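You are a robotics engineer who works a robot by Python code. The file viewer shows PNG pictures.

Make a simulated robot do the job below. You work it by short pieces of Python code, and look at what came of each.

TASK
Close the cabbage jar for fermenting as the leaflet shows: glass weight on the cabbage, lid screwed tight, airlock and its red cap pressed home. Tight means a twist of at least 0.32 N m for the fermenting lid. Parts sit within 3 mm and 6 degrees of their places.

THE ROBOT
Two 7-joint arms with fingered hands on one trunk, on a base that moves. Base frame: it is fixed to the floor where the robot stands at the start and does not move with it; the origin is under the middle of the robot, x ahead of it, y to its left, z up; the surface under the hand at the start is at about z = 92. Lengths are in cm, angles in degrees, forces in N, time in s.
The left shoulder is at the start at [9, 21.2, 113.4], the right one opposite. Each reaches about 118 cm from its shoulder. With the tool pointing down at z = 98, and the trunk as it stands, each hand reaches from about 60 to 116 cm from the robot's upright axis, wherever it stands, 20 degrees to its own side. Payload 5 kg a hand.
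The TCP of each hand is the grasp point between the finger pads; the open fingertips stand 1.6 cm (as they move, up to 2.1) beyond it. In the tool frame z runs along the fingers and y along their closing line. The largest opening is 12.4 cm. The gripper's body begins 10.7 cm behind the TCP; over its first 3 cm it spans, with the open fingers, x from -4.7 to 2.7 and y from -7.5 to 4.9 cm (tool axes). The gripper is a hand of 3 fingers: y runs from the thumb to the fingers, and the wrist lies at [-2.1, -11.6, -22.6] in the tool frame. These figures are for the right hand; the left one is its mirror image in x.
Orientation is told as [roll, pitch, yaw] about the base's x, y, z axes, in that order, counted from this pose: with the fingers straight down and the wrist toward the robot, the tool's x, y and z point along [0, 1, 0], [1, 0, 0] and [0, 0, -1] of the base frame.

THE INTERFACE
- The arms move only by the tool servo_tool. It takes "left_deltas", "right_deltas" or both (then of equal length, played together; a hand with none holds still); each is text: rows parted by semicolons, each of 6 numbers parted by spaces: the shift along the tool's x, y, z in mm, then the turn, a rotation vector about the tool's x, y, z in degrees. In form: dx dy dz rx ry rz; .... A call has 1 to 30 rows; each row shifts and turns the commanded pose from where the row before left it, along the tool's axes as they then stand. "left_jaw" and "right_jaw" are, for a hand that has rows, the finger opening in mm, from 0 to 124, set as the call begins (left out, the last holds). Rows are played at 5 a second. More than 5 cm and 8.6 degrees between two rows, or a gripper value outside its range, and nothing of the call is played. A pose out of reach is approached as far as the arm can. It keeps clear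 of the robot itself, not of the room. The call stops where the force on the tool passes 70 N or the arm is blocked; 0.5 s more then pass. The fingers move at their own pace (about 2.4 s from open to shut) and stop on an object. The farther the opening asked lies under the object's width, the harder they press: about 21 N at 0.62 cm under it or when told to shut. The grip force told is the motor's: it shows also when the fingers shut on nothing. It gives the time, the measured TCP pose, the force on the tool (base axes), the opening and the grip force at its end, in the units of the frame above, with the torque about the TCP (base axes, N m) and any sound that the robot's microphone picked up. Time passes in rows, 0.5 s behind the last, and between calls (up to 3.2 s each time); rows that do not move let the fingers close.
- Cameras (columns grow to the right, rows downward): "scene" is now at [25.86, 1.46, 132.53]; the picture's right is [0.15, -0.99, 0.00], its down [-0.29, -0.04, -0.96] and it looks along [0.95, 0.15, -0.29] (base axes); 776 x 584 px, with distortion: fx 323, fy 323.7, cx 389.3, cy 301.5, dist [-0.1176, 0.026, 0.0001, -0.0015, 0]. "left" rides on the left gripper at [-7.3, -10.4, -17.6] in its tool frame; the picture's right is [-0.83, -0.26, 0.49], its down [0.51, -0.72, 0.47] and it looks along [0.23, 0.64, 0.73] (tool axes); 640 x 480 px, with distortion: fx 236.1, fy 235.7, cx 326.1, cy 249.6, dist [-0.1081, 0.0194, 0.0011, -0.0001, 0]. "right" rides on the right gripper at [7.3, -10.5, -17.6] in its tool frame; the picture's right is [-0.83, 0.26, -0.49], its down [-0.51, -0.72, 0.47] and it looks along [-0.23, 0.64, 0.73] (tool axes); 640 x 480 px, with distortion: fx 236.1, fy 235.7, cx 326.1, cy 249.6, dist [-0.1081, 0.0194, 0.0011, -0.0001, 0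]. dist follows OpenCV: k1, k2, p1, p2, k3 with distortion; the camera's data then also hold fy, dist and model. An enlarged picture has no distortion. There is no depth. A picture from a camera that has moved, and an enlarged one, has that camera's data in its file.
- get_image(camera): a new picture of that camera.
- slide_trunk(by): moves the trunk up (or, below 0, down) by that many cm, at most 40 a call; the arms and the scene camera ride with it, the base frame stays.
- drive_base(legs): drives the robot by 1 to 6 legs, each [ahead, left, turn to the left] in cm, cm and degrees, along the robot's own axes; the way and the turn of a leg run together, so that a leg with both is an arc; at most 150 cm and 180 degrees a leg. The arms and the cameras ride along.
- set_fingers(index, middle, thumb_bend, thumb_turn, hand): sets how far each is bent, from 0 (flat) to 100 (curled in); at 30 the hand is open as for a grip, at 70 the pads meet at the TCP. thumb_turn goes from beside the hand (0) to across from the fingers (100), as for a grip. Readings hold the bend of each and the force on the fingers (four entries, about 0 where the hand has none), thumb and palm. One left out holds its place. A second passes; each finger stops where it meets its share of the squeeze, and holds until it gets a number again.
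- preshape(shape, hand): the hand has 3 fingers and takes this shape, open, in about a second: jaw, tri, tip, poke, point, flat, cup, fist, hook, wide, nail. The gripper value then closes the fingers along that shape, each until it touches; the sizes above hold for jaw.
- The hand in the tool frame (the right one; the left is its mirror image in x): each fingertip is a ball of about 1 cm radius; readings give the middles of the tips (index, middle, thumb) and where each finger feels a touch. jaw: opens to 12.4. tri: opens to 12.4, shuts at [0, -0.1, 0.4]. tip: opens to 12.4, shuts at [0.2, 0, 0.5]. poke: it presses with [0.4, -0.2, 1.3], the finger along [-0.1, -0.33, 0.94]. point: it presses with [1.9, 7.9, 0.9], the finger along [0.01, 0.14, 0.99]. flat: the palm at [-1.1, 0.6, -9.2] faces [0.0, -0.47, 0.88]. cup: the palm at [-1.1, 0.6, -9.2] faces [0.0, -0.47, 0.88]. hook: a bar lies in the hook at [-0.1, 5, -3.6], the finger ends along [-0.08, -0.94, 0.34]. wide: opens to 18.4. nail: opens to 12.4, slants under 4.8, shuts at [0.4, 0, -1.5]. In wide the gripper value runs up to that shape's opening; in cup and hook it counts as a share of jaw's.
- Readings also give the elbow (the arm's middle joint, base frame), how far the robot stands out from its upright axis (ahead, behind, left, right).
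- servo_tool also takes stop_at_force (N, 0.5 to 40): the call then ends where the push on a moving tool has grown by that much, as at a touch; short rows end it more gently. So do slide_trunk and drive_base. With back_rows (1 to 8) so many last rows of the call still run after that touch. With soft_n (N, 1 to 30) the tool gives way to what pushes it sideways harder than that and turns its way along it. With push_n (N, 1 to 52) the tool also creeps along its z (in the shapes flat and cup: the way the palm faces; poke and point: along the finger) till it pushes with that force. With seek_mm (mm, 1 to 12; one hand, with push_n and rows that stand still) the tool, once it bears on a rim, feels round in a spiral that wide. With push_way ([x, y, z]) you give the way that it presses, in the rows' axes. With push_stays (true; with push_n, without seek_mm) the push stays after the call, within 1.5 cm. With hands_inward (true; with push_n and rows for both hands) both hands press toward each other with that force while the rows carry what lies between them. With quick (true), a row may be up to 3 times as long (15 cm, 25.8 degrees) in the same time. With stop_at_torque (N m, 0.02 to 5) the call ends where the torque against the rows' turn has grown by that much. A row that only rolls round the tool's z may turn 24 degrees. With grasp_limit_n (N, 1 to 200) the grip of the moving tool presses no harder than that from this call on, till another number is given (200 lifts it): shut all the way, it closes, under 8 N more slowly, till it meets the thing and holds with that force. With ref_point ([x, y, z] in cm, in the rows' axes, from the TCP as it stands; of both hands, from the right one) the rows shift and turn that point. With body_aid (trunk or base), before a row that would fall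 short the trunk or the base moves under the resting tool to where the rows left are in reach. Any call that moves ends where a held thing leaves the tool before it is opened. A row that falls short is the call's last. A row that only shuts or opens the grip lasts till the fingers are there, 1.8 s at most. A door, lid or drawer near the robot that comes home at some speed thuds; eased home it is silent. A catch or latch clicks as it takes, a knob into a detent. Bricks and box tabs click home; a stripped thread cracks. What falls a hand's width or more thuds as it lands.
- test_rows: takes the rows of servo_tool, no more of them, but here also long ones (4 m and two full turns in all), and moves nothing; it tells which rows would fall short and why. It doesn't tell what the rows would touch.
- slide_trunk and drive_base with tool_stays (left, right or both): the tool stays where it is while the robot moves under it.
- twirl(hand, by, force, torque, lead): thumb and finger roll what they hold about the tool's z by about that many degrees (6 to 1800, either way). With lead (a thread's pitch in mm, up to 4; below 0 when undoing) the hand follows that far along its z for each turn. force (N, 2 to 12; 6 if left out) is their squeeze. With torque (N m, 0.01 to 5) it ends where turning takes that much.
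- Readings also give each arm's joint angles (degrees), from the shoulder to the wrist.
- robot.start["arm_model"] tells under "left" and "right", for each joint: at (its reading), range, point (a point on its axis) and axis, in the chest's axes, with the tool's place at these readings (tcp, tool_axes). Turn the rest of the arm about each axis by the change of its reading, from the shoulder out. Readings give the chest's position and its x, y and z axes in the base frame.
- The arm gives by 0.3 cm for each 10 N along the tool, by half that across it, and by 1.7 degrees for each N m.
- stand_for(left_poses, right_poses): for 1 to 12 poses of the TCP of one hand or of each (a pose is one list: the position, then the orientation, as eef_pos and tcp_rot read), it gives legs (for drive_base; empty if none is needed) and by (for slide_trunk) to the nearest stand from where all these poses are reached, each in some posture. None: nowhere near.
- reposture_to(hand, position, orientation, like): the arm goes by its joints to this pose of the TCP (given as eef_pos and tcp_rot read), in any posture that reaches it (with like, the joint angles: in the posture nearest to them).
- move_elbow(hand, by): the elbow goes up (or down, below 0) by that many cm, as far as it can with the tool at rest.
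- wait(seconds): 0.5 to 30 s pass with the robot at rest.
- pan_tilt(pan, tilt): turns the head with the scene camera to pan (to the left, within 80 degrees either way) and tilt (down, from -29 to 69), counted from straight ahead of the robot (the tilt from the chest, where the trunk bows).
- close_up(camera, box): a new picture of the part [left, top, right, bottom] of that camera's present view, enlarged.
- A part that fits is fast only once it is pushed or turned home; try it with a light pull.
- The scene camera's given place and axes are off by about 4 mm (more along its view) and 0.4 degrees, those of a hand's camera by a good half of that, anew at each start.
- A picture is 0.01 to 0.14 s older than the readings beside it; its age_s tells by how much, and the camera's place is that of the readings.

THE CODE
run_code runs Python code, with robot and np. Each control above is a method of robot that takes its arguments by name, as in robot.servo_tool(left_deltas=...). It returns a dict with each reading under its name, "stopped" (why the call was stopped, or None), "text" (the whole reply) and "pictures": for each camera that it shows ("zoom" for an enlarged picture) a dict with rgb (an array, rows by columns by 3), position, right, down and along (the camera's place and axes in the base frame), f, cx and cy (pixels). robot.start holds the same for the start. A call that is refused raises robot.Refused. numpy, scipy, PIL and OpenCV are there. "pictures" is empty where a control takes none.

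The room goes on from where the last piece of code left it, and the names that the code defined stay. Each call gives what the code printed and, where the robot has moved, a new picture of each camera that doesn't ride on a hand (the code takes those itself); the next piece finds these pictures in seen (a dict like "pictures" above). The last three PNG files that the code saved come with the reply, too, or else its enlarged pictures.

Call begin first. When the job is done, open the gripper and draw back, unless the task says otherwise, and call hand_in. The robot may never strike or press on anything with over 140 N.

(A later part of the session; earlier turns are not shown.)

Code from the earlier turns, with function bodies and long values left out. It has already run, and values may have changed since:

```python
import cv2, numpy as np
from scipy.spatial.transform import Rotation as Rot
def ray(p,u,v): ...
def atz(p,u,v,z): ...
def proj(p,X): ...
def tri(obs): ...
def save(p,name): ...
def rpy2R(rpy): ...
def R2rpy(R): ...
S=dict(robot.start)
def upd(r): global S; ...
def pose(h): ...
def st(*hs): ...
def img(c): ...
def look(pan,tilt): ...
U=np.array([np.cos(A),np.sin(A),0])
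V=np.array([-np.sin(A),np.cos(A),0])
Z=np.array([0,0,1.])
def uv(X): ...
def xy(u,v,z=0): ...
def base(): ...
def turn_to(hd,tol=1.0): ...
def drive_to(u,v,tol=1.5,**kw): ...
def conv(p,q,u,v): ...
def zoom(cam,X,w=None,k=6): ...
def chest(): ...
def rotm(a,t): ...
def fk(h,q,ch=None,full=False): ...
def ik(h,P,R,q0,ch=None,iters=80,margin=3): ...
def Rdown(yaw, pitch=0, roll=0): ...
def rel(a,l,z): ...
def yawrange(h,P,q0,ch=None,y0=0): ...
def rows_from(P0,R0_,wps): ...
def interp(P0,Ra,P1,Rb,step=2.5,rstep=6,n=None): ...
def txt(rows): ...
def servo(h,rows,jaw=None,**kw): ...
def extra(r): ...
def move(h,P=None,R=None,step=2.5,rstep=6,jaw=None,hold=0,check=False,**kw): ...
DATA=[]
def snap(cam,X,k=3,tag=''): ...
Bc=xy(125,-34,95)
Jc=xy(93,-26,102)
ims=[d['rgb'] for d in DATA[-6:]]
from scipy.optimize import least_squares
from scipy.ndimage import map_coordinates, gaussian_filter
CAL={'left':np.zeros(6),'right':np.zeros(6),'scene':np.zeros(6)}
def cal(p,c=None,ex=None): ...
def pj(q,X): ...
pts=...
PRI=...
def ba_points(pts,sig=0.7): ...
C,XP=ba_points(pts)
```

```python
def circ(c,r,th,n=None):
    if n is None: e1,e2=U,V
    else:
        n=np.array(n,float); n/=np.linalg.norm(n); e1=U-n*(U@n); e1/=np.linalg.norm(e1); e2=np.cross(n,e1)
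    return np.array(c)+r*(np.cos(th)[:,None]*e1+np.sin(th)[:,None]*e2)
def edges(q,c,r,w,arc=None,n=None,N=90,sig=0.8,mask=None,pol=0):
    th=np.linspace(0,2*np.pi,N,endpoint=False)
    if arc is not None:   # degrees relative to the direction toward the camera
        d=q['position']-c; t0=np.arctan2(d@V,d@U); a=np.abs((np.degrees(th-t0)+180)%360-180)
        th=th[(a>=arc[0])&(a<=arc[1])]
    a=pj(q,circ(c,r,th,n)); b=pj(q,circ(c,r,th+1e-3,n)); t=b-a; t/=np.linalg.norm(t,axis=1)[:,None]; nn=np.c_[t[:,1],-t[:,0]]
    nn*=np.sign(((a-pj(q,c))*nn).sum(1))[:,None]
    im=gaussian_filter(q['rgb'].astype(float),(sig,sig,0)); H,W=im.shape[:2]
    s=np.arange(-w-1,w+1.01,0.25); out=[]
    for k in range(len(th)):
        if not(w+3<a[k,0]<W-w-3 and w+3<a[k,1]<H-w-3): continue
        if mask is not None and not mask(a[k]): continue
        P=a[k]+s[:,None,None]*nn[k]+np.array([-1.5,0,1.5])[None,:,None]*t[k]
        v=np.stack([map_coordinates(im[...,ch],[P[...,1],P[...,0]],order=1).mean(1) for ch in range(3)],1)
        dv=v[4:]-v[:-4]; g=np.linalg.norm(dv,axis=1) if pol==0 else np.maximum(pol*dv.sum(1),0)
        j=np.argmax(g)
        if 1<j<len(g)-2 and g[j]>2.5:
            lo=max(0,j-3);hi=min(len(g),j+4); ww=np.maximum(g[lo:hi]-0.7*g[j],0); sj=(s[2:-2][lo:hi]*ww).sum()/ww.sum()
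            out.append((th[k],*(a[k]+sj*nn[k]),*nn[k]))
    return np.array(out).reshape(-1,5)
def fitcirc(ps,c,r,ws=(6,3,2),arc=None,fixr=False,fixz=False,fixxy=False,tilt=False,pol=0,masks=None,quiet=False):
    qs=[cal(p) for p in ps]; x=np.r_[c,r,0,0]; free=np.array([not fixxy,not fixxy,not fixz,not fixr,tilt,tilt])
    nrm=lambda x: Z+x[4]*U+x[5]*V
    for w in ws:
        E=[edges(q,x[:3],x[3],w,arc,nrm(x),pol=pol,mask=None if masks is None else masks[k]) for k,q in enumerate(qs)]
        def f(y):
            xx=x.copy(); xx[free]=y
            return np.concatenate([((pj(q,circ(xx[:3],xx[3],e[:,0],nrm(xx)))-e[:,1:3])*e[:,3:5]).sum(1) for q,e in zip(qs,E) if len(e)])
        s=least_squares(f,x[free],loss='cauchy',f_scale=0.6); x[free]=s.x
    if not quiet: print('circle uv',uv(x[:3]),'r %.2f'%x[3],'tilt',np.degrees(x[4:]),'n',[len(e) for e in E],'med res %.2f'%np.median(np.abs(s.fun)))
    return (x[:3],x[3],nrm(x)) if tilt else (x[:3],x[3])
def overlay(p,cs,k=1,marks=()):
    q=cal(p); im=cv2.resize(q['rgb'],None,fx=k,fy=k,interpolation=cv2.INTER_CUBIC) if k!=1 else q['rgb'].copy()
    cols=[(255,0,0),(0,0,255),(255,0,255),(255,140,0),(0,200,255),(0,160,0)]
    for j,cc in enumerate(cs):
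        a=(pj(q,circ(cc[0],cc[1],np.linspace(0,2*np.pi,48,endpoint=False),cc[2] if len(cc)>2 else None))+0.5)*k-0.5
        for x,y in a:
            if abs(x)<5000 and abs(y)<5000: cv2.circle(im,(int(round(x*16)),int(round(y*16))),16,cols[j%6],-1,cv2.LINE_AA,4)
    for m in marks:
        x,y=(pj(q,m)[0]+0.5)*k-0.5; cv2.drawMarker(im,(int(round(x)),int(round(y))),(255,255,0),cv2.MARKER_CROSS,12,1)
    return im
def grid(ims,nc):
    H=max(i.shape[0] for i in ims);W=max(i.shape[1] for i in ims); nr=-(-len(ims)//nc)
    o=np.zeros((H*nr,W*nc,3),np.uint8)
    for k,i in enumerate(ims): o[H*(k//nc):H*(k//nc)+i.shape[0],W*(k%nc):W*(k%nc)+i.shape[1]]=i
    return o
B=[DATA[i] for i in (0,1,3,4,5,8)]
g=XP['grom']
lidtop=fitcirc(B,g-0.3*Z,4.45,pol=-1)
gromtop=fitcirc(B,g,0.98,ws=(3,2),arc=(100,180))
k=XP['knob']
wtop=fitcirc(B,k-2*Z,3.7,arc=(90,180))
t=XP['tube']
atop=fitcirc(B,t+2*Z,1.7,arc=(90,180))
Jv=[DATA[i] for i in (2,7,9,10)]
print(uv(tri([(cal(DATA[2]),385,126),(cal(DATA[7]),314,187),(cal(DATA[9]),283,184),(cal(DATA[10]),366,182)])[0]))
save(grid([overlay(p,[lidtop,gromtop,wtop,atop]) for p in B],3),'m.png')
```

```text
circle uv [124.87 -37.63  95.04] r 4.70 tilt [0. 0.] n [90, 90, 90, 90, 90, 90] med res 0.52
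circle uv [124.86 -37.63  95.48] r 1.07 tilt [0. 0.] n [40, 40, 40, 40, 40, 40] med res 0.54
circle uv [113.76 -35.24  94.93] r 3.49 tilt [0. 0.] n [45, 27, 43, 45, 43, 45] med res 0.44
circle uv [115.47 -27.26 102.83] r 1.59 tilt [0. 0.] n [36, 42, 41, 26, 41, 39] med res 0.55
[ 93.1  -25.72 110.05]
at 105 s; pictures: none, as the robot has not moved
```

View /workdir/runs/start0/m.png

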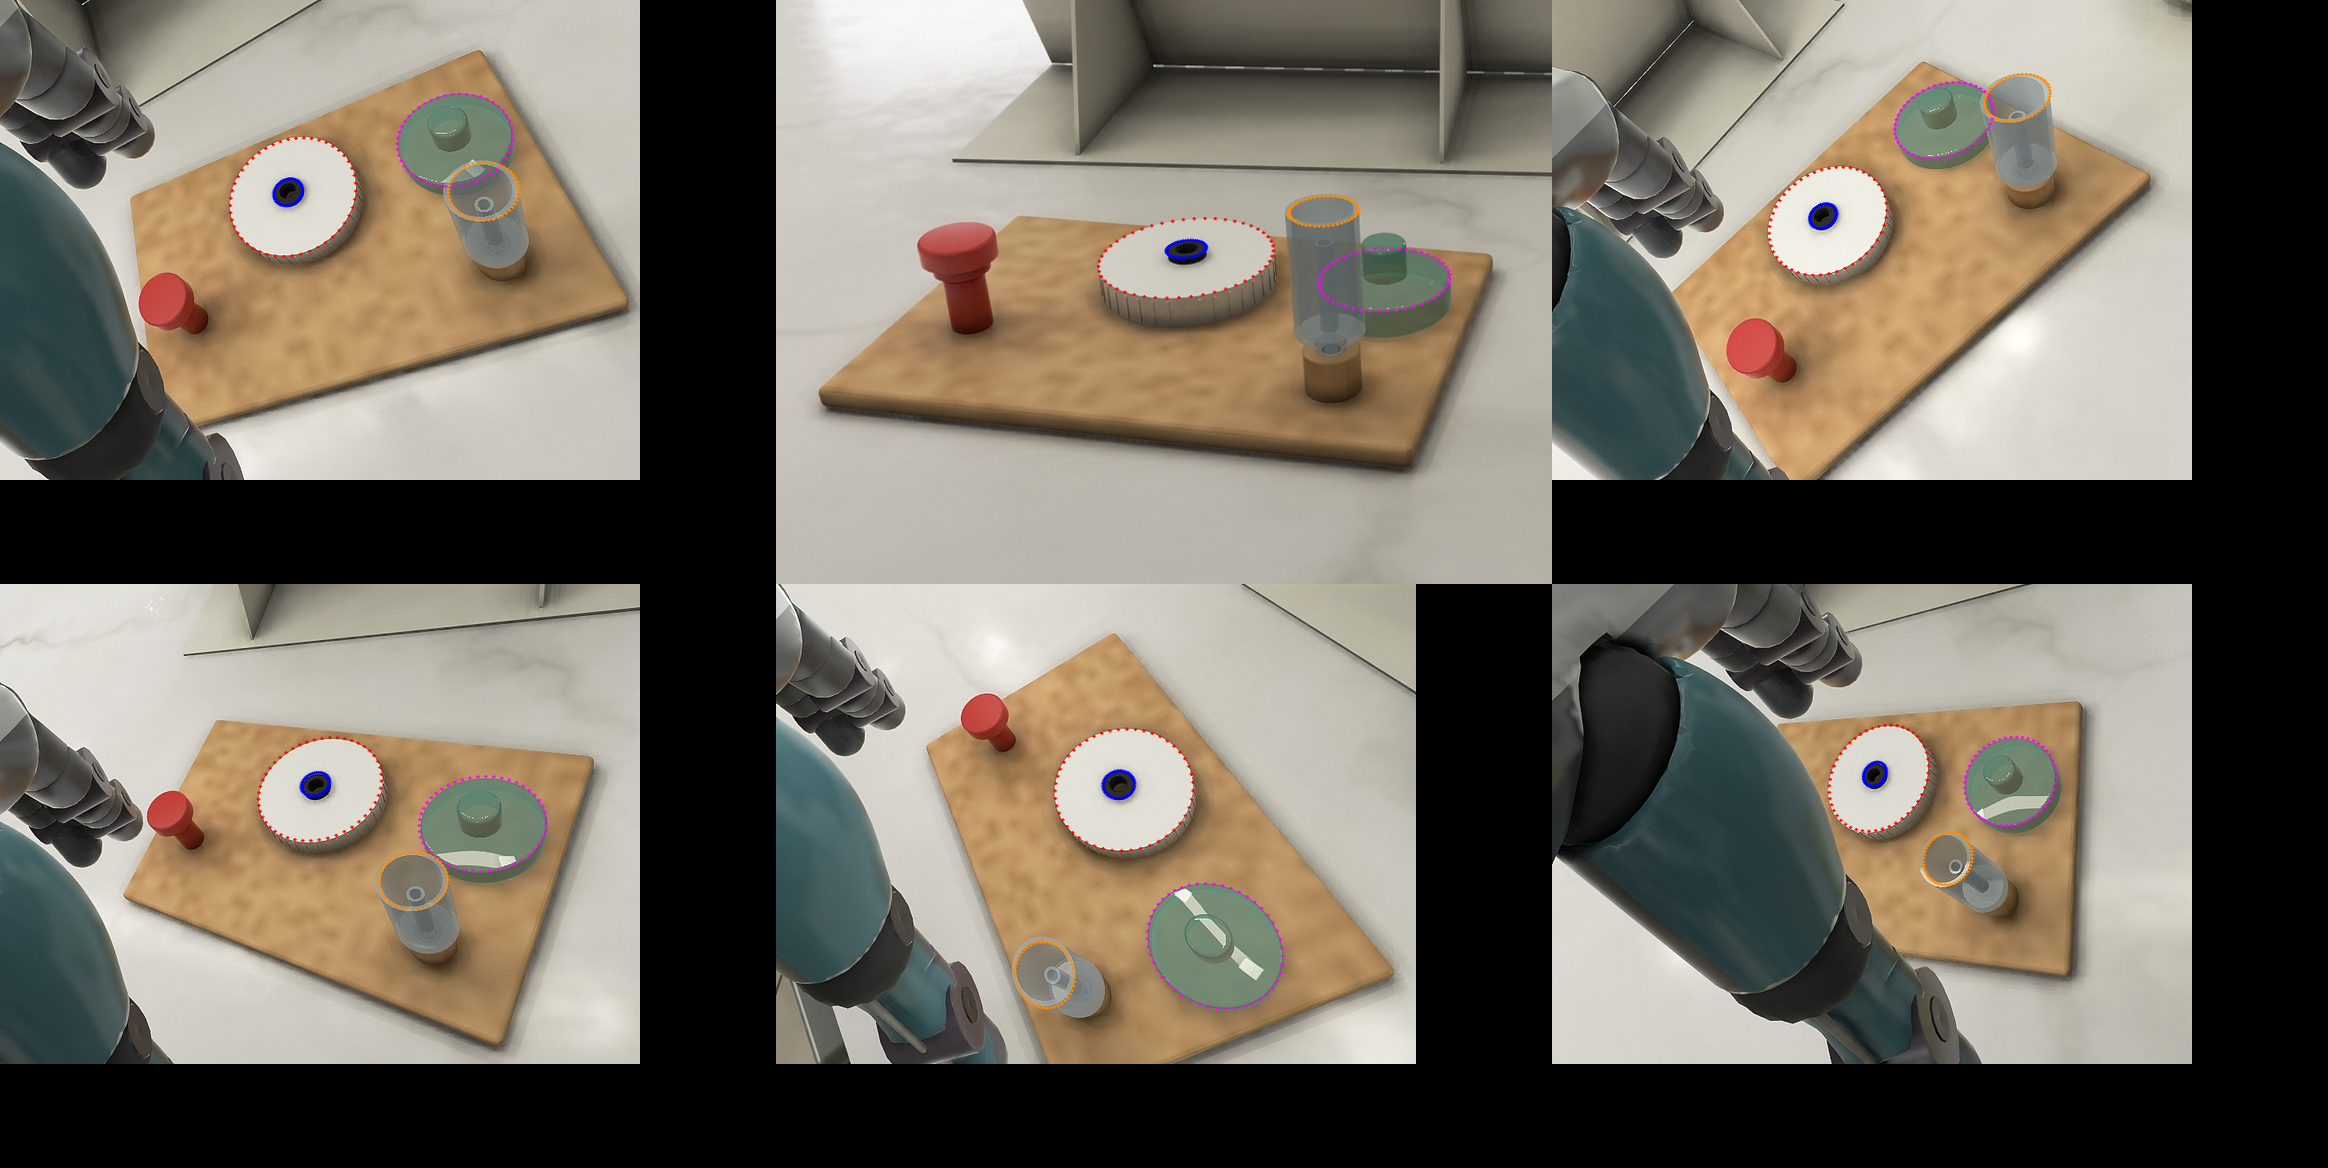

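```python
def sideview(p,c,z0,z1,hw,pxcm=50,gridon=True):
    q=cal(p); d=np.array(c,float)-q['position']; d[2]=0; d/=np.linalg.norm(d); e=np.cross(d,Z)
    xs=np.arange(-hw,hw,1/pxcm); zs=np.arange(z1,z0,-1/pxcm); X,Zz=np.meshgrid(xs,zs)
    P=np.array([c[0],c[1],0])+X.reshape(-1,1)*e+Zz.reshape(-1,1)*Z
    a=pj(q,P).reshape(X.shape+(2,)).astype(np.float32)
    im=cv2.remap(q['rgb'],a[...,0],a[...,1],cv2.INTER_CUBIC)
    if gridon:
        for z in np.arange(np.ceil(z0),z1):
            y=int(round((z1-z)*pxcm))
            for x in np.arange(-np.floor(hw),hw): cv2.drawMarker(im,(int(round((x+hw)*pxcm)),y),(255,0,0) if x==0 else (0,0,0),cv2.MARKER_CROSS,5,1)
            cv2.putText(im,'%d'%z,(2,y+4),0,0.4,(0,0,255),1)
    return im
jrim=fitcirc(Jv,xy(93.1,-25.72,110.2),4.15,ws=(4,3,2),arc=(100,180),pol=1)
save(grid([overlay(p,[jrim]) for p in Jv],2),'m.png')
save(np.hstack([sideview(DATA[2],jrim[0],90,113,7,40)]),'j.png')
save(np.hstack([sideview(DATA[1],c,91.5,104.5,hw,55) for c,hw in [(XP['captop'],3),(lidtop[0],5.5),(atop[0],3),(wtop[0],4.5)]]),'s.png')
```

```text
circle uv [ 93.09 -25.91 110.06] r 4.05 tilt [0. 0.] n [37, 37, 34, 38] med res 0.36
at 105 s; pictures: m.png, j.png, s.png
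```

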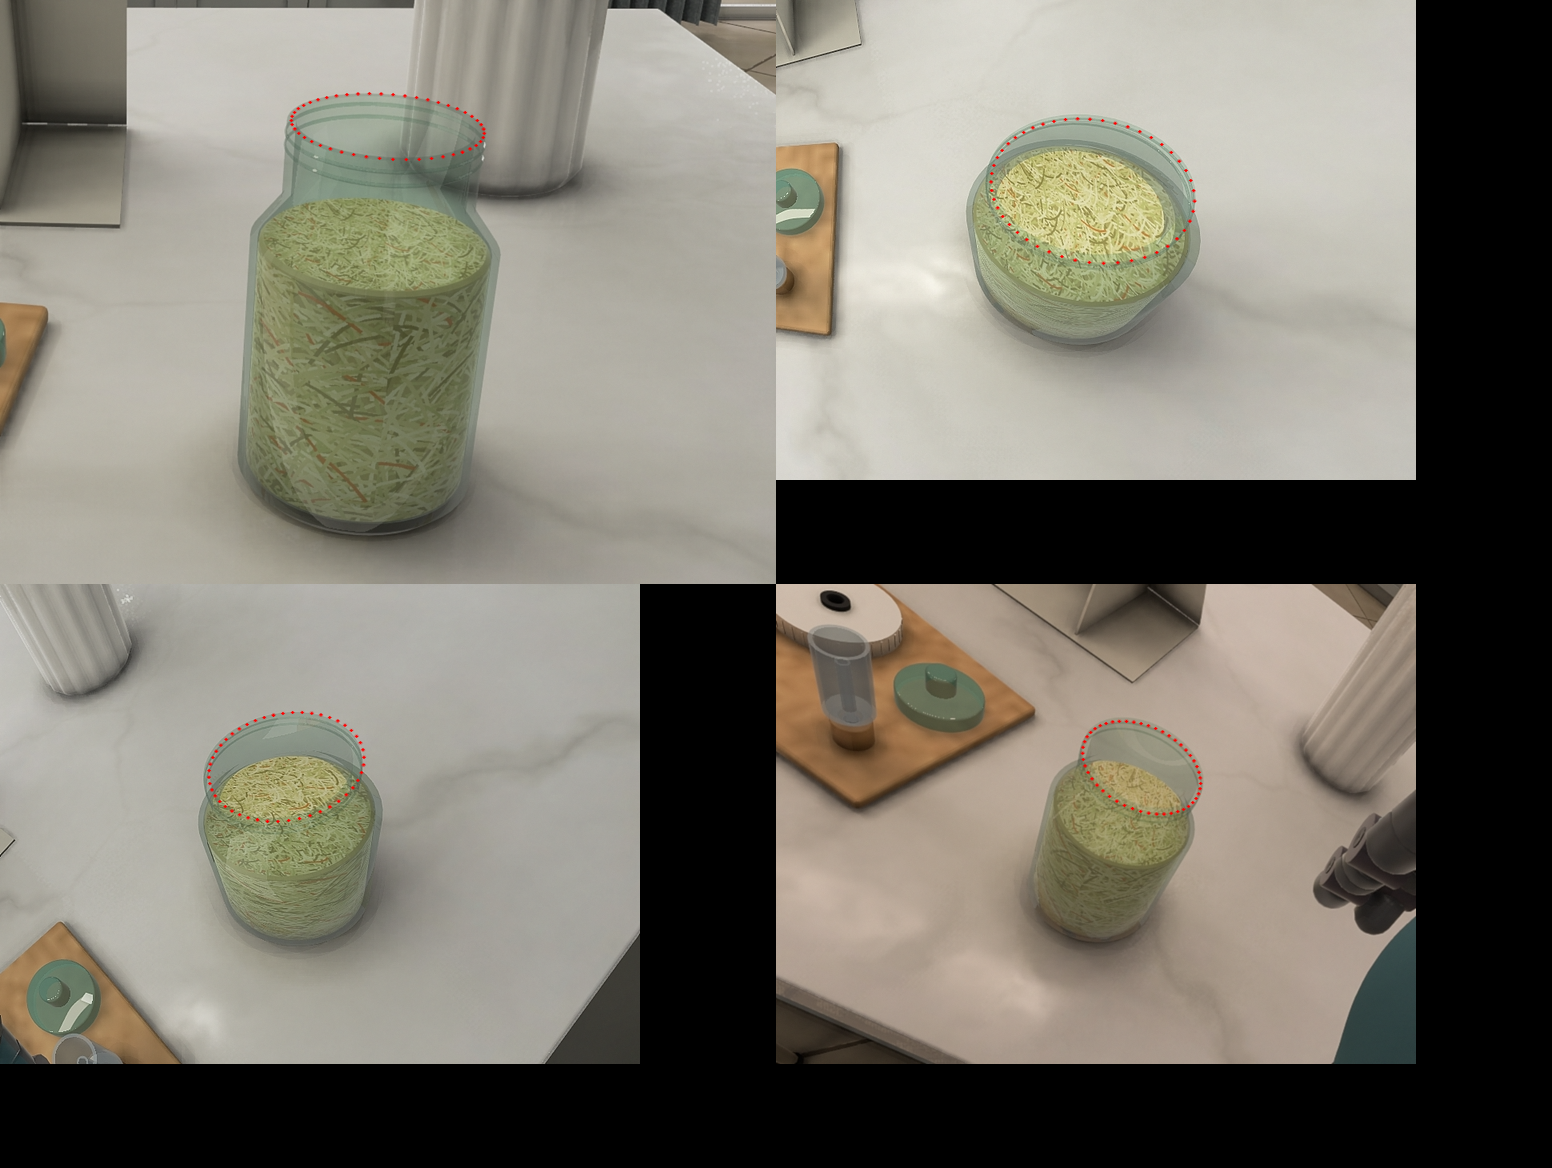

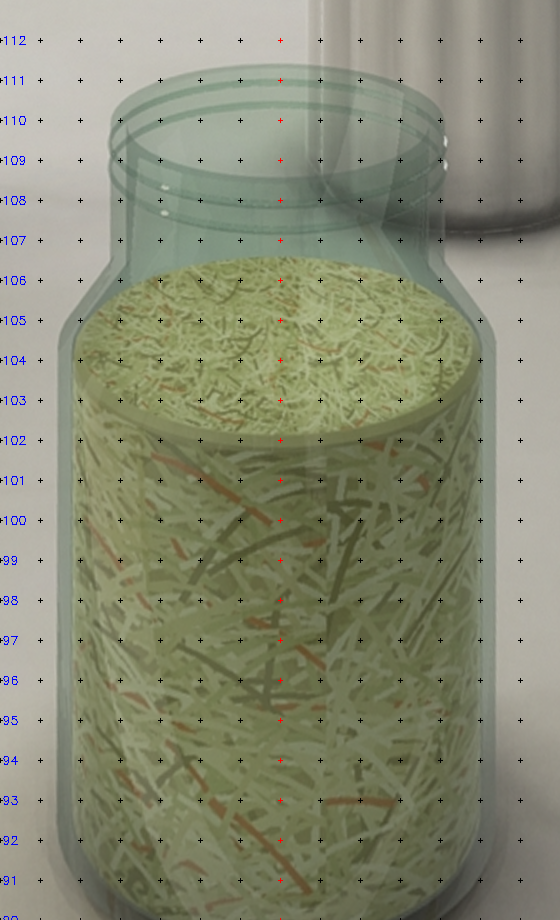

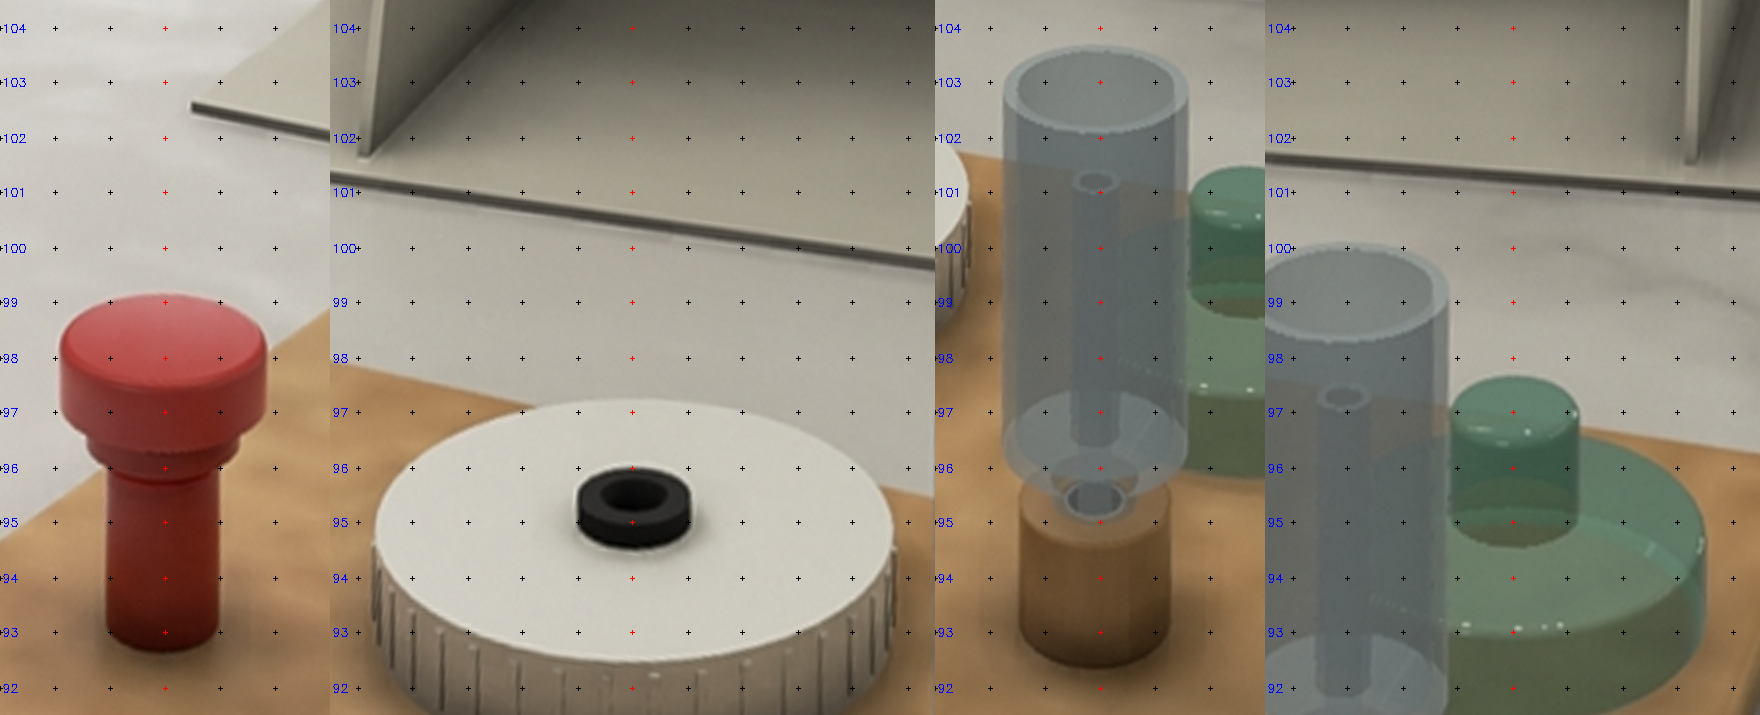

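```python
r=move('left',xy(108,-14,120),Rdown(-90),hold=2)
st('left')
def jawset(h,w,n=8,**kw):
    r=servo(h,[np.zeros(6)]*n,jaw=w*10,**kw); return r
def toolview(p,h,axis,ext=(-7,7,-9,3),pxcm=40):
    # rectified view on the tool plane (axis 'x': y-z plane, 'y': x-z plane)
    q=cal(p); P,R=p['tcp'] if 'tcp' in p else pose(h)
    a0,a1,z0,z1=ext; aa=np.arange(a0,a1,1/pxcm); zz=np.arange(z0,z1,1/pxcm); Aa,Zz=np.meshgrid(aa,zz)
    e=R[:,1] if axis=='x' else R[:,0]
    a=pj(q,P+Aa.reshape(-1,1)*e+Zz.reshape(-1,1)*R[:,2]).reshape(Aa.shape+(2,)).astype(np.float32)
    im=cv2.remap(q['rgb'],a[...,0],a[...,1],cv2.INTER_CUBIC)
    for z in range(int(z0),int(z1)+1):
        for x in range(int(a0),int(a1)+1):
            cv2.drawMarker(im,(int((x-a0)*pxcm),int((z-z0)*pxcm)),(255,0,0) if (x==0 or z==0) else (255,255,0),cv2.MARKER_CROSS,5,1)
    return im
ims=[]
for sh in ('jaw','tri','tip','nail'):
    upd(robot.preshape(shape=sh,hand='left')); jawset('left',2.3,12)
    print(sh,S['left_gripper_width'],S['left_fingertips'],S['left_bend'])
    p=zoom('scene',pose('left')[0]+3*Z,k=4); p['cam']='scene'
    ims.append(toolview(p,'left','x'))
save(grid(ims,2),'m.png')
```

```text
left at uv [107.98 -14.04 119.99] err [-0.02 -0.04 -0.01] roterr 0.3 F [ 0.36 -0.53  0.2 ] []
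t 107.5 stopped: None base [84.34, 86.12, -72.7] out [78.8, 29.0, 54.4, 67.6] trunk [-32.5, 23.8]
  left pos [107.17, 19.27, 119.99] rot [-0.2, 0.2, -162.6] F [0.5, -0.4, 0.2] T [-0.03, 0.01, 0.01] w 12.38 g 0.1
    q [136.4, 34.1, -71.6, 88.4, 119.3, -83.3, -28.6] elb [142.07, 52.81, 123.21] ff [0.1, 0.0, 0.0, 0.0, 0.0, 0.0]
jaw 2.31 [[-0.78, 2.08, 0.49], [1.54, 2.04, 0.49], [0.02, -2.26, 0.38]] [63.0, 63.0, 63.0, 100.0]
tri 2.36 [[-1.14, 2.03, 0.5], [1.19, 2.12, 0.44], [0.07, -2.21, 0.27]] [63.0, 62.0, 62.0, 100.0]
tip 2.23 [[-0.13, 2.1, 0.59], [1.29, -0.44, -5.71], [0.02, -2.13, 0.36]] [62.0, 93.0, 63.0, 100.0]
nail 2.43 [[-0.5, 2.23, -1.58], [1.31, -0.39, -5.57], [-0.3, -2.33, -1.56]] [72.0, 93.0, 50.0, 100.0]
at 130 s; pictures: scene, m.png
```

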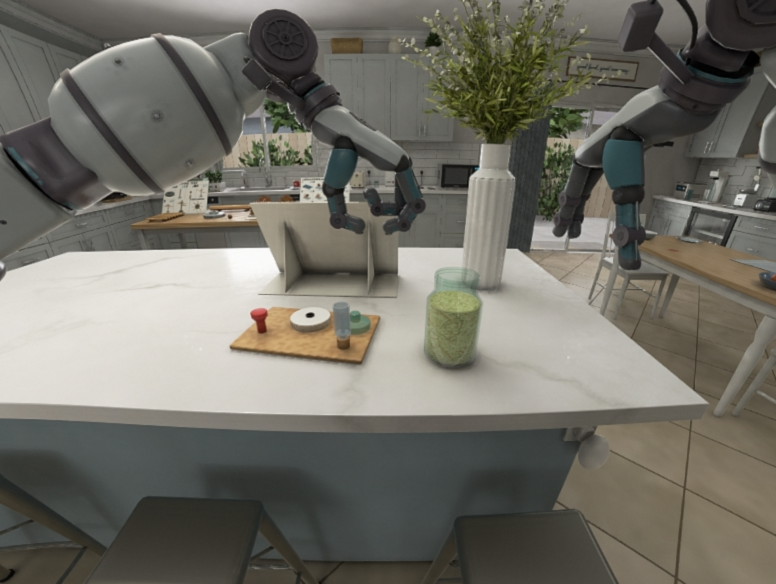

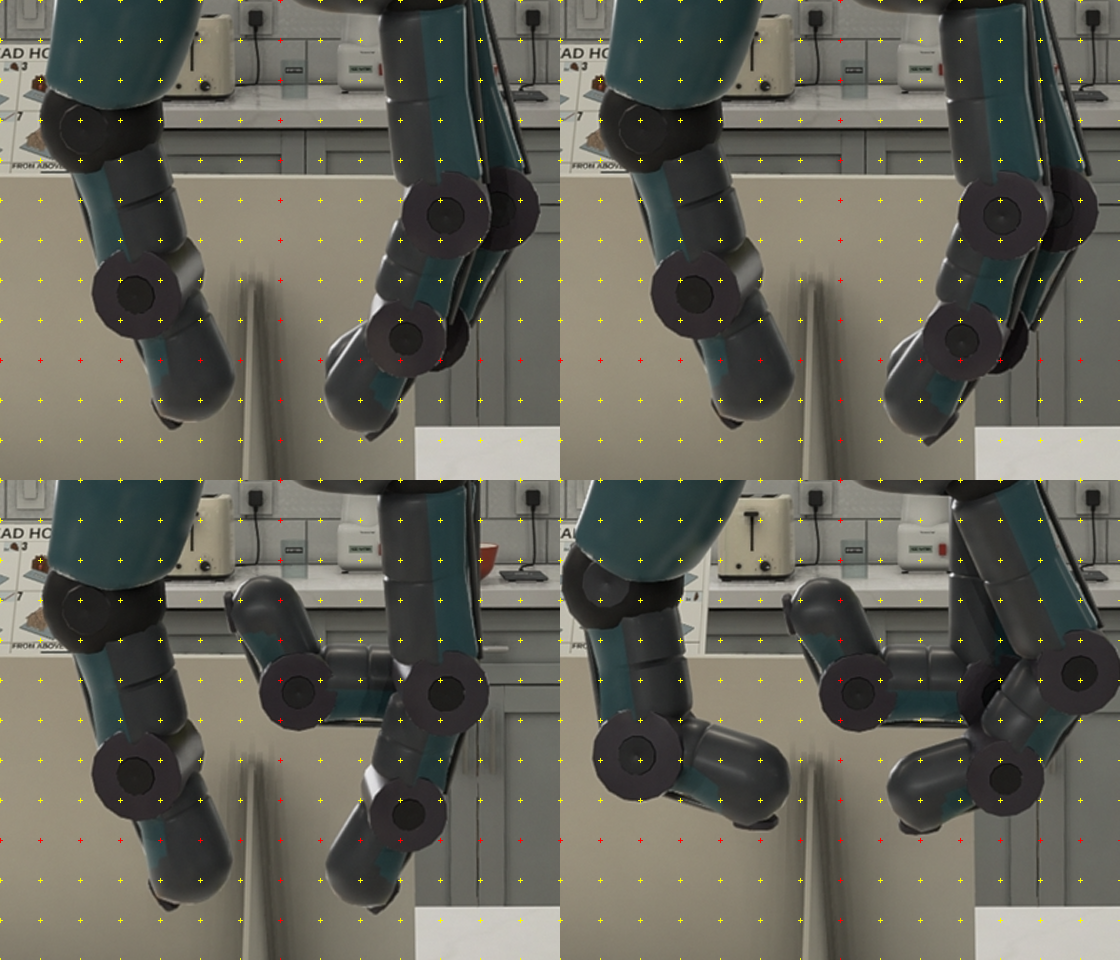

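```python
ims=[]
def shot():
    print(S['left_shape'],S['left_gripper_width'],S['left_fingertips'],S['left_bend'])
    p=zoom('scene',pose('left')[0]+3*Z,k=4); p['cam']='scene'
    ims.append(toolview(p,'left','x',ext=(-9,6,-9,3)))
upd(robot.preshape(shape='poke',hand='left')); shot()
r=upd(robot.set_fingers(thumb_bend=40,thumb_turn=100,hand='left')); upd(robot.wait(seconds=1)); shot(); print(extra(r))
r=upd(robot.set_fingers(thumb_bend=50,hand='left')); shot()
r=upd(robot.set_fingers(thumb_bend=55,hand='left')); shot()
save(grid(ims,2),'m.png')
```

```text
poke 0.0 [[-0.45, 0.34, 0.5], [1.26, -0.42, -5.12], [-1.9, -0.03, -4.3]] [70.0, 90.0, 100.0, 87.0]
fingers 3.05 [[-0.4, 0.09, 0.47], [1.26, -0.34, -5.66], [-0.23, -4.44, 0.08]] [71.0, 93.0, 50.0, 99.0]
[]
fingers 2.75 [[-0.4, 0.09, 0.47], [1.26, -0.34, -5.66], [0.03, -4.1, 0.32]] [71.0, 93.0, 57.0, 100.0]
fingers 2.09 [[-0.4, 0.09, 0.47], [1.26, -0.34, -5.66], [-0.03, -3.4, 0.42]] [71.0, 93.0, 57.0, 100.0]
at 136 s; pictures: scene, m.png
```

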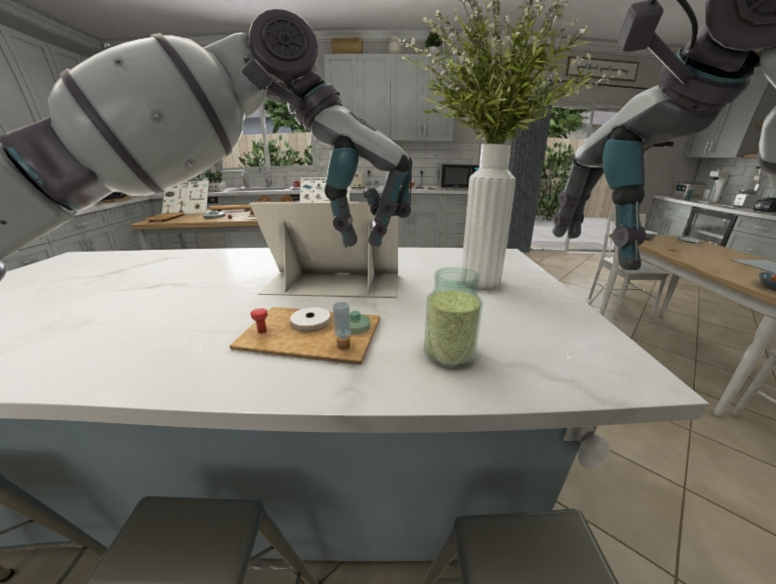

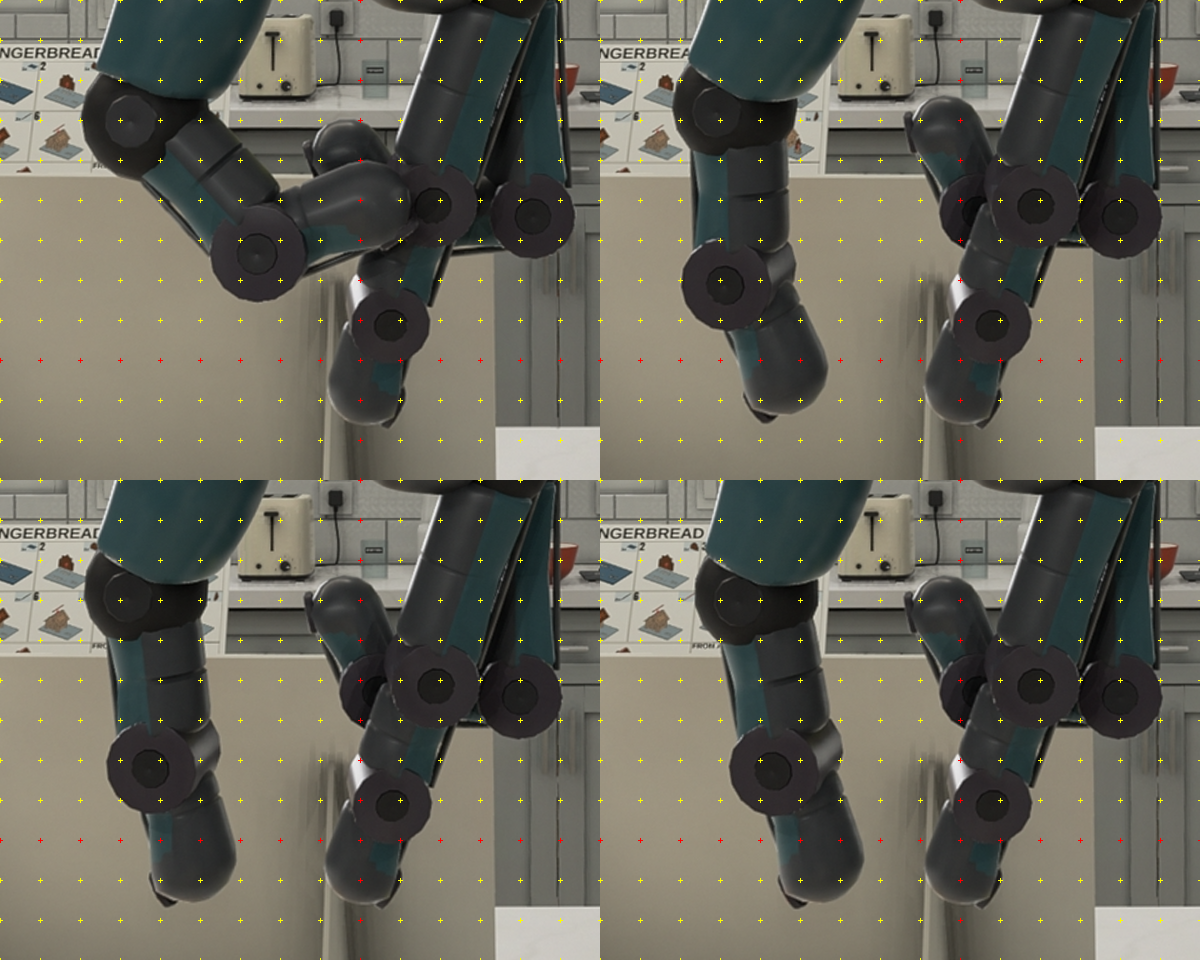

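```python
J=xy(93.1,-25.9,0)
def Rside(az,tilt):
    # right hand: tool z points az degrees to the left of island-ahead (-V), tilted down; tool x up
    a=np.radians(az); t=np.radians(tilt)
    zh=-V*np.cos(a)+U*np.sin(a); z=zh*np.cos(t)-Z*np.sin(t); x=Z*np.cos(t)+zh*np.sin(t); y=np.cross(z,x)
    return np.array([x,y,z]).T
for az in (45,60,75):
  for tilt in (20,30):
    R=Rside(az,tilt); out=[]
    for back in (0,14):
        P=J+98.5*Z-back*R[:,2]
        q,ok=ik('right',P,R,S['right_joint angles'],iters=200)
        pts_=fk('right',q,full=True)[2]
        print(az,tilt,back,ok,np.round(q),'elbow',uv(pts_[3]),'wrist',uv(pts_[5]))
R=Rside(60,25); P=J+98.5*Z-16*R[:,2]+6*Z
move('right',P,R,check=True,step=5,rstep=8)
```

```text
45 20 0 False [  76.   46.  -39.  121. -161.   63.  -55.] elbow [52.06 22.42 89.18] wrist [ 83.57  -3.38 106.64]
45 20 14 True [  64.   61.  -26.  135. -161.   62.  -49.] elbow [44.05 32.8  93.17] wrist [ 76.48   7.1  108.99]
45 30 0 True [  96.   52.  -63.  122. -161.   69.  -44.] elbow [49.22 18.89 99.5 ] wrist [ 86.71  -3.16 107.95]
45 30 14 True [  77.   60.  -33.  134. -150.   74.  -57.] elbow [44.71 27.84 96.4 ] wrist [ 78.15   5.43 114.92]
60 20 0 True [  69.   44.  -31.  118. -151.   49.  -72.] elbow [52.85 24.96 85.79] wrist [ 79.9   -4.91 104.21]
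60 20 14 True [  61.   64.  -21.  125. -137.   42.  -71.] elbow [42.62 34.73 94.86] wrist [ 68.51   1.67 108.99]
60 30 0 True [  76.   46.  -36.  118. -147.   59.  -75.] elbow [51.91 22.28 89.54] wrist [ 81.05  -5.56 107.93]
60 30 14 True [  73.   63.  -27.  124. -131.   55.  -77.] elbow [43.23 30.49 97.12] wrist [ 70.55   0.5  114.94]
75 20 0 True [  71.   46.  -29.  111. -123.   41.  -99.] elbow [51.8  24.75 87.26] wrist [ 74.93  -9.03 104.21]
75 20 14 True [  66.   61.  -21.  111. -100.   38. -111.] elbow [43.99 31.87 94.01] wrist [ 62.21  -5.64 108.99]
75 30 0 True [  76.   47.  -33.  111. -125.   50.  -99.] elbow [51.34 22.61 89.99] wrist [ 76.2   -9.38 107.93]
75 30 14 True [  75.   60.  -25.  111. -106.   50. -108.] elbow [44.52 28.53 96.07] wrist [ 64.49  -6.25 114.93]
test: every row is in reach
right fingertips at the last pose, as now bent (base frame): [[81.7, -0.4, 111.8], [80.8, -0.3, 109.5], [84.2, 13.7, 111.1]]
at 136 s; pictures: scene
```

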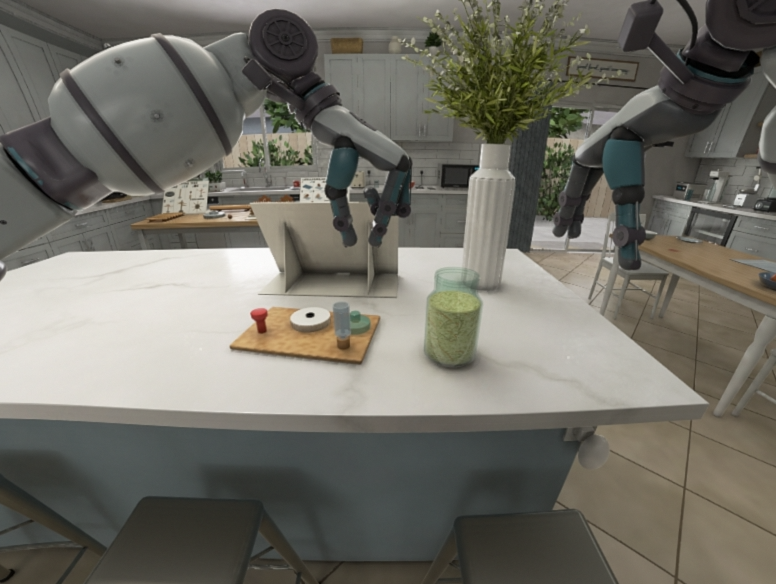

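```python
RH=Rside(70,30); Ppre=J+98.5*Z-17*RH[:,2]+2*Z
move('right',Ppre,RH,step=2,rstep=5,hold=2)
st('right')
pR=snap('right',J+105*Z,2.0,'jar2'); save(pR,'r.png')
KN=xy(113.73,-35.23,97.03)
upd(robot.set_fingers(thumb_bend=36,hand='left')); upd(robot.wait(seconds=1.5)); print(S['left_fingertips'],S['left_bend'])
RW=Rdown(-90)
def tcp_for(point,local,R): return np.array(point)-R@np.array(local,float)
gl=np.array([-0.2,-2.15,0.4])   # knob axis in the tool frame, at the tips' height
move('left',tcp_for(KN+11*Z,gl,RW),RW,hold=2)
st('left')
pL=snap('left',KN,2.0,'w'); save(pL,'l.png')
```

```text
right at uv [ 79.48 -20.7  108.81] err [ 0.22  0.16 -0.19] roterr 0.3 F [ 0.69  0.2  -0.5 ] []
t 138.9 stopped: None base [84.34, 86.12, -72.7] out [86.0, 29.0, 54.4, 73.7] trunk [-32.5, 23.8]
  right pos [82.02, 4.3, 108.81] rot [60.0, 0.2, -92.2] F [0.6, 0.4, -0.5] T [0.01, -0.01, -0.01] w 12.37 g 0.1
    q [77.3, 66.1, -26.5, 115.6, -108.5, 48.9, -98.6] elb [30.68, 42.59, 100.32] ff [0.1, 0.0, 0.1, 0.0, 0.0, 0.1]
[[-0.4, 0.09, 0.47], [1.26, -0.34, -5.66], [0.05, -6.34, 0.36]] [71.0, 93.0, 37.0, 99.0]
left at uv [111.56 -35.29 108.52] err [-0.02  0.14  0.09] roterr 0.3 F [ 0.1  -0.03 -0.4 ] []
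t 144.3 stopped: None base [84.34, 86.12, -72.7] out [99.7, 29.0, 42.3, 73.7] trunk [-32.5, 23.8]
  left pos [117.01, 0.09, 108.52] rot [-0.2, 0.1, -162.6] F [0.1, 0.0, -0.4] T [0.01, 0.0, 0.04] w 4.98 g 0.1
    q [130.4, 19.2, -76.5, 47.0, 116.1, -87.3, -58.6] elb [132.74, 44.05, 119.36] ff [0.1, 0.1, 0.1, 0.0, 0.0, 0.0]
at 144 s; pictures: scene, r.png, l.png
```

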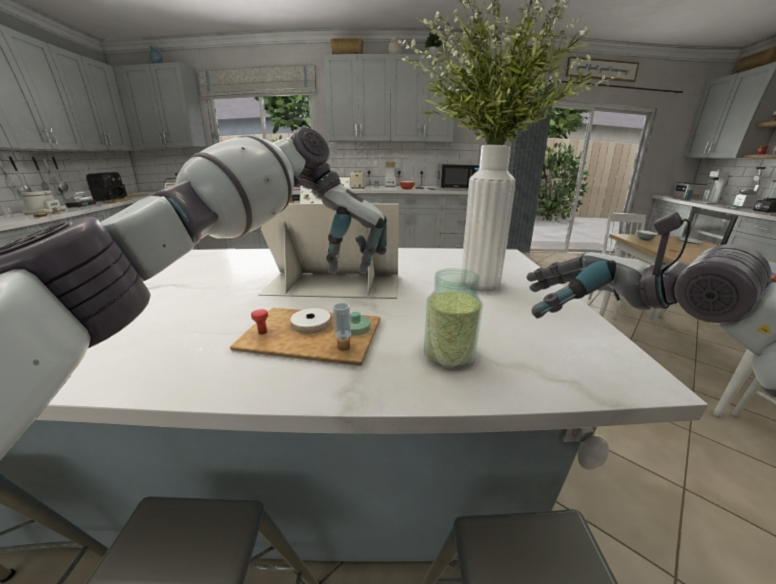

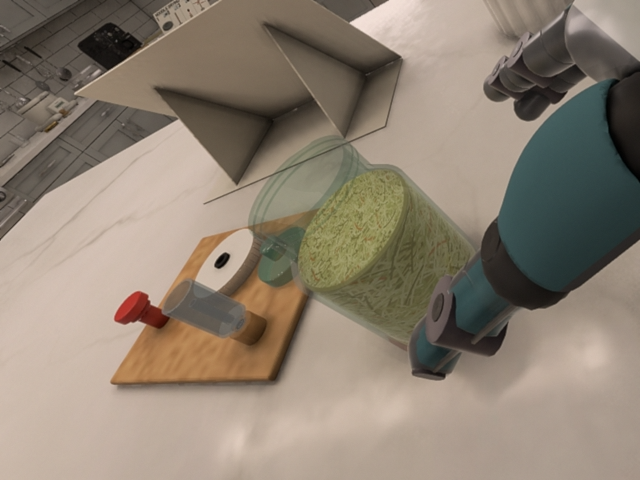

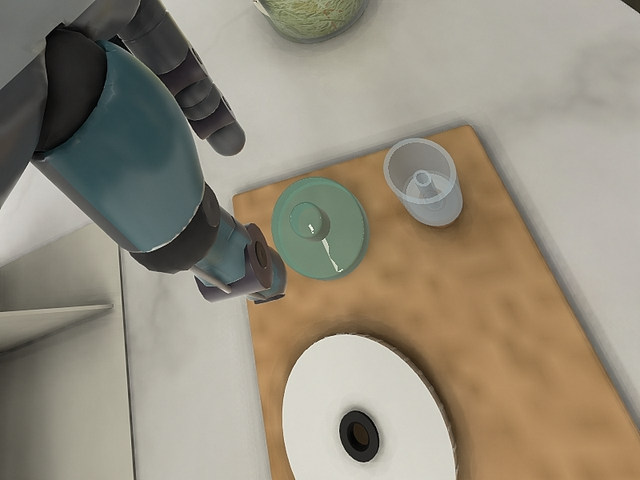

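```python
pts['grom'][12]=(222.5,260); pts['leafL'][12]=(204,203); pts['leafR'][12]=(386.5,126.5)
pts['grom'][13]=(357,436); pts['tube'][13]=(423,179.5); pts['knob'][13]=(304.5,219)
C,XP=ba_points(pts); CAL.update(C)
wtop=fitcirc([DATA[i] for i in (0,1,3,4,5,8,13)],wtop[0],3.5,ws=(3,2),arc=(90,180))
KN=np.r_[wtop[0][:2],XP['knob'][2]]
def fine(h,P,R=None,tol=0.06,n=3,**kw):
    R=pose(h)[1] if R is None else R
    for i in range(n):
        P1,R1=pose(h)
        if np.linalg.norm(P1-P)<tol and np.degrees(Rot.from_matrix(R1@R.T).magnitude())<0.3: break
        r=move(h,P,R,hold=2,**kw)
        if r['stopped']: break
gl=np.array([-0.2,-2.4,0.4])
move('left',tcp_for(KN+2.2*Z,gl,RW),RW,step=1.2,hold=2)
fine('left',tcp_for(KN+2.2*Z,gl,RW),RW)
pS=snap('scene',KN,6,'w'); pL=snap('left',KN+Z,3.0,'w')
save(grid([overlay(pS,[wtop,(KN,1.17)]),overlay(pL,[wtop,(KN,1.17)])],2),'m.png')
```

```text
left [ 0.   -0.08  0.15 -0.03 -0.2   0.03] sd [0.1  0.11 0.12 0.11 0.12 0.13]
right [-0.22 -0.03  0.6  -0.15  0.04  0.16] sd [0.17 0.18 0.18 0.14 0.17 0.15]
scene [ 0.21  0.18  0.4   0.05  0.01 -0.03] sd [0.2  0.27 0.24 0.18 0.16 0.18]
grom [124.84 -37.63  95.37] [0.04 0.04 0.18] [0.27 0.42 0.34 0.26 0.29 0.42 0.26 0.47 0.1  0.43 0.22]
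tube [115.63 -27.34 101.  ] [0.03 0.03 0.17] [0.53 1.76 0.44 0.36 0.36 1.02 0.29 0.89]
captop [135.36 -33.39  98.17] [0.06 0.06 0.18] [0.64 0.28 0.79 0.37 0.28 0.44]
knob [113.76 -35.27  96.88] [0.03 0.04 0.17] [0.71 0.12 2.35 2.   0.16 0.51 0.12 0.34 0.19 1.08]
leafL [145.36 -56.88  92.27] [0.25 0.2  0.26] [0.35 0.3  0.46]
leafR [103.78 -55.    92.06] [0.07 0.11 0.19] [0.08 0.29 0.16 0.19 0.5  0.68]
per-image [0.01 0.02 0.   0.14 0.07 0.02]
circle uv [113.81 -35.27  94.79] r 3.49 tilt [0. 0.] n [45, 24, 43, 39, 45, 45, 44] med res 0.49
left at uv [111.55 -35.64  99.36] err [ 0.14 -0.17 -0.12] roterr 0.5 F [ 0.62  0.64 -0.2 ] []
left at uv [111.47 -35.43  99.58] err [0.07 0.04 0.1 ] roterr 0.4 F [0.32 0.   0.  ] []
left at uv [111.33 -35.39  99.26] err [-0.08  0.08 -0.22] roterr 0.2 F [-0.26  0.19 -0.1 ] []
left at uv [111.28 -35.38  99.66] err [-0.13  0.09  0.18] roterr 0.2 F [-0.13  0.25  0.4 ] []
at 149 s; pictures: scene, m.png
```

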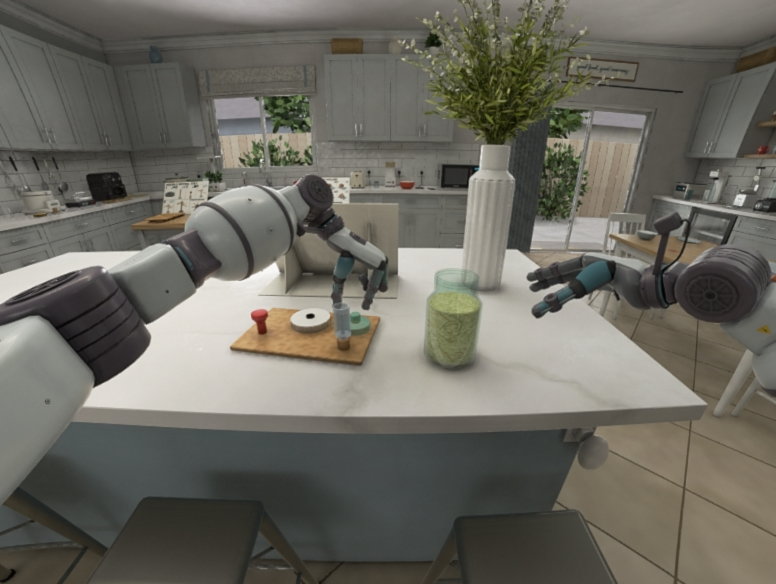

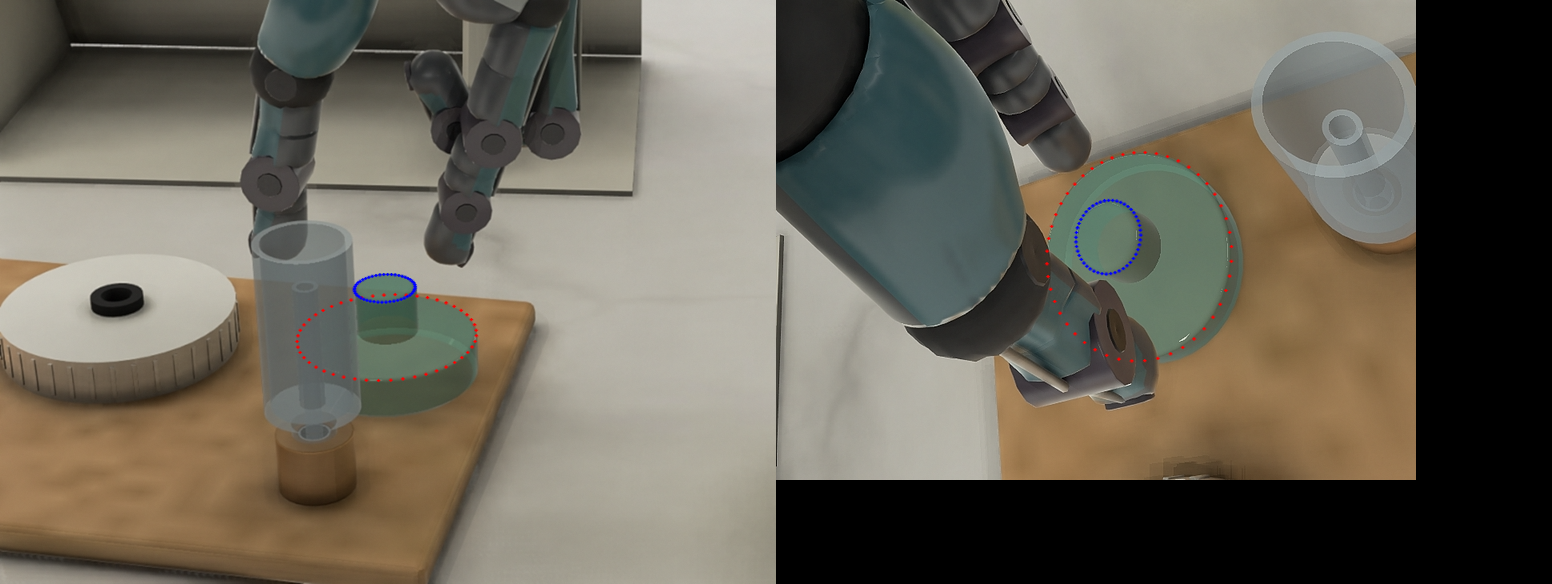

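```python
def fine(h,P,R=None,tol=0.07,n=4,gain=0.5,rtol=0.35,**kw):
    R=pose(h)[1] if R is None else R
    for i in range(n):
        P1,R1=pose(h); rv=Rot.from_matrix(R1.T@R).as_rotvec(degrees=True)
        if np.linalg.norm(P1-P)<tol and np.linalg.norm(rv)<rtol: break
        r=servo(h,[np.r_[10*gain*R1.T@(P-P1),gain*rv],np.zeros(6),np.zeros(6)],**kw)
        if r['stopped']: print('STOPPED',r['stopped']); break
    P1,R1=pose(h)
    print(h,'fine(%d)'%i,uv(P1),'err',uv(P1-P),'roterr %.1f'%np.degrees(Rot.from_matrix(R1@R.T).magnitude()),'F',uv(S[h+'_wrist_force']))
Pg=tcp_for(KN-0.5*Z,[-0.22,-2.35,0.42],RW)
move('left',Pg,RW,step=0.5,hold=2,stop_at_force=4)
Pg=tcp_for(KN-0.5*Z,[-0.22,-2.15,0.42],RW)
fine('left',Pg,RW)
upd(robot.set_fingers(thumb_bend=45,hand='left')); print(S['left_fingertips'],S['left_bend'],S['left_finger forces'])
pS=snap('scene',KN,6,'w'); pL=snap('left',KN,3.5,'w')
save(grid([overlay(pS,[wtop,(KN,1.17)]),overlay(pL,[wtop,(KN,1.17)])],2),'m.png')
```

```text
left at uv [111.35 -35.49  96.7 ] err [-0.11 -0.   -0.1 ] roterr 0.3 F [-0.22 -0.03 -0.3 ] []
left fine(3) [111.64 -35.51  96.85] err [-0.02 -0.02  0.05] roterr 0.2 F [-0.5  -0.26 -0.4 ]
[[-0.4, 0.09, 0.47], [1.26, -0.34, -5.66], [0.03, -4.98, 0.33]] [71.0, 93.0, 50.0, 99.0] [0.2, 0.0, 0.1, 0.0, 0.0, 0.0]
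at 155 s; pictures: scene, m.png
```

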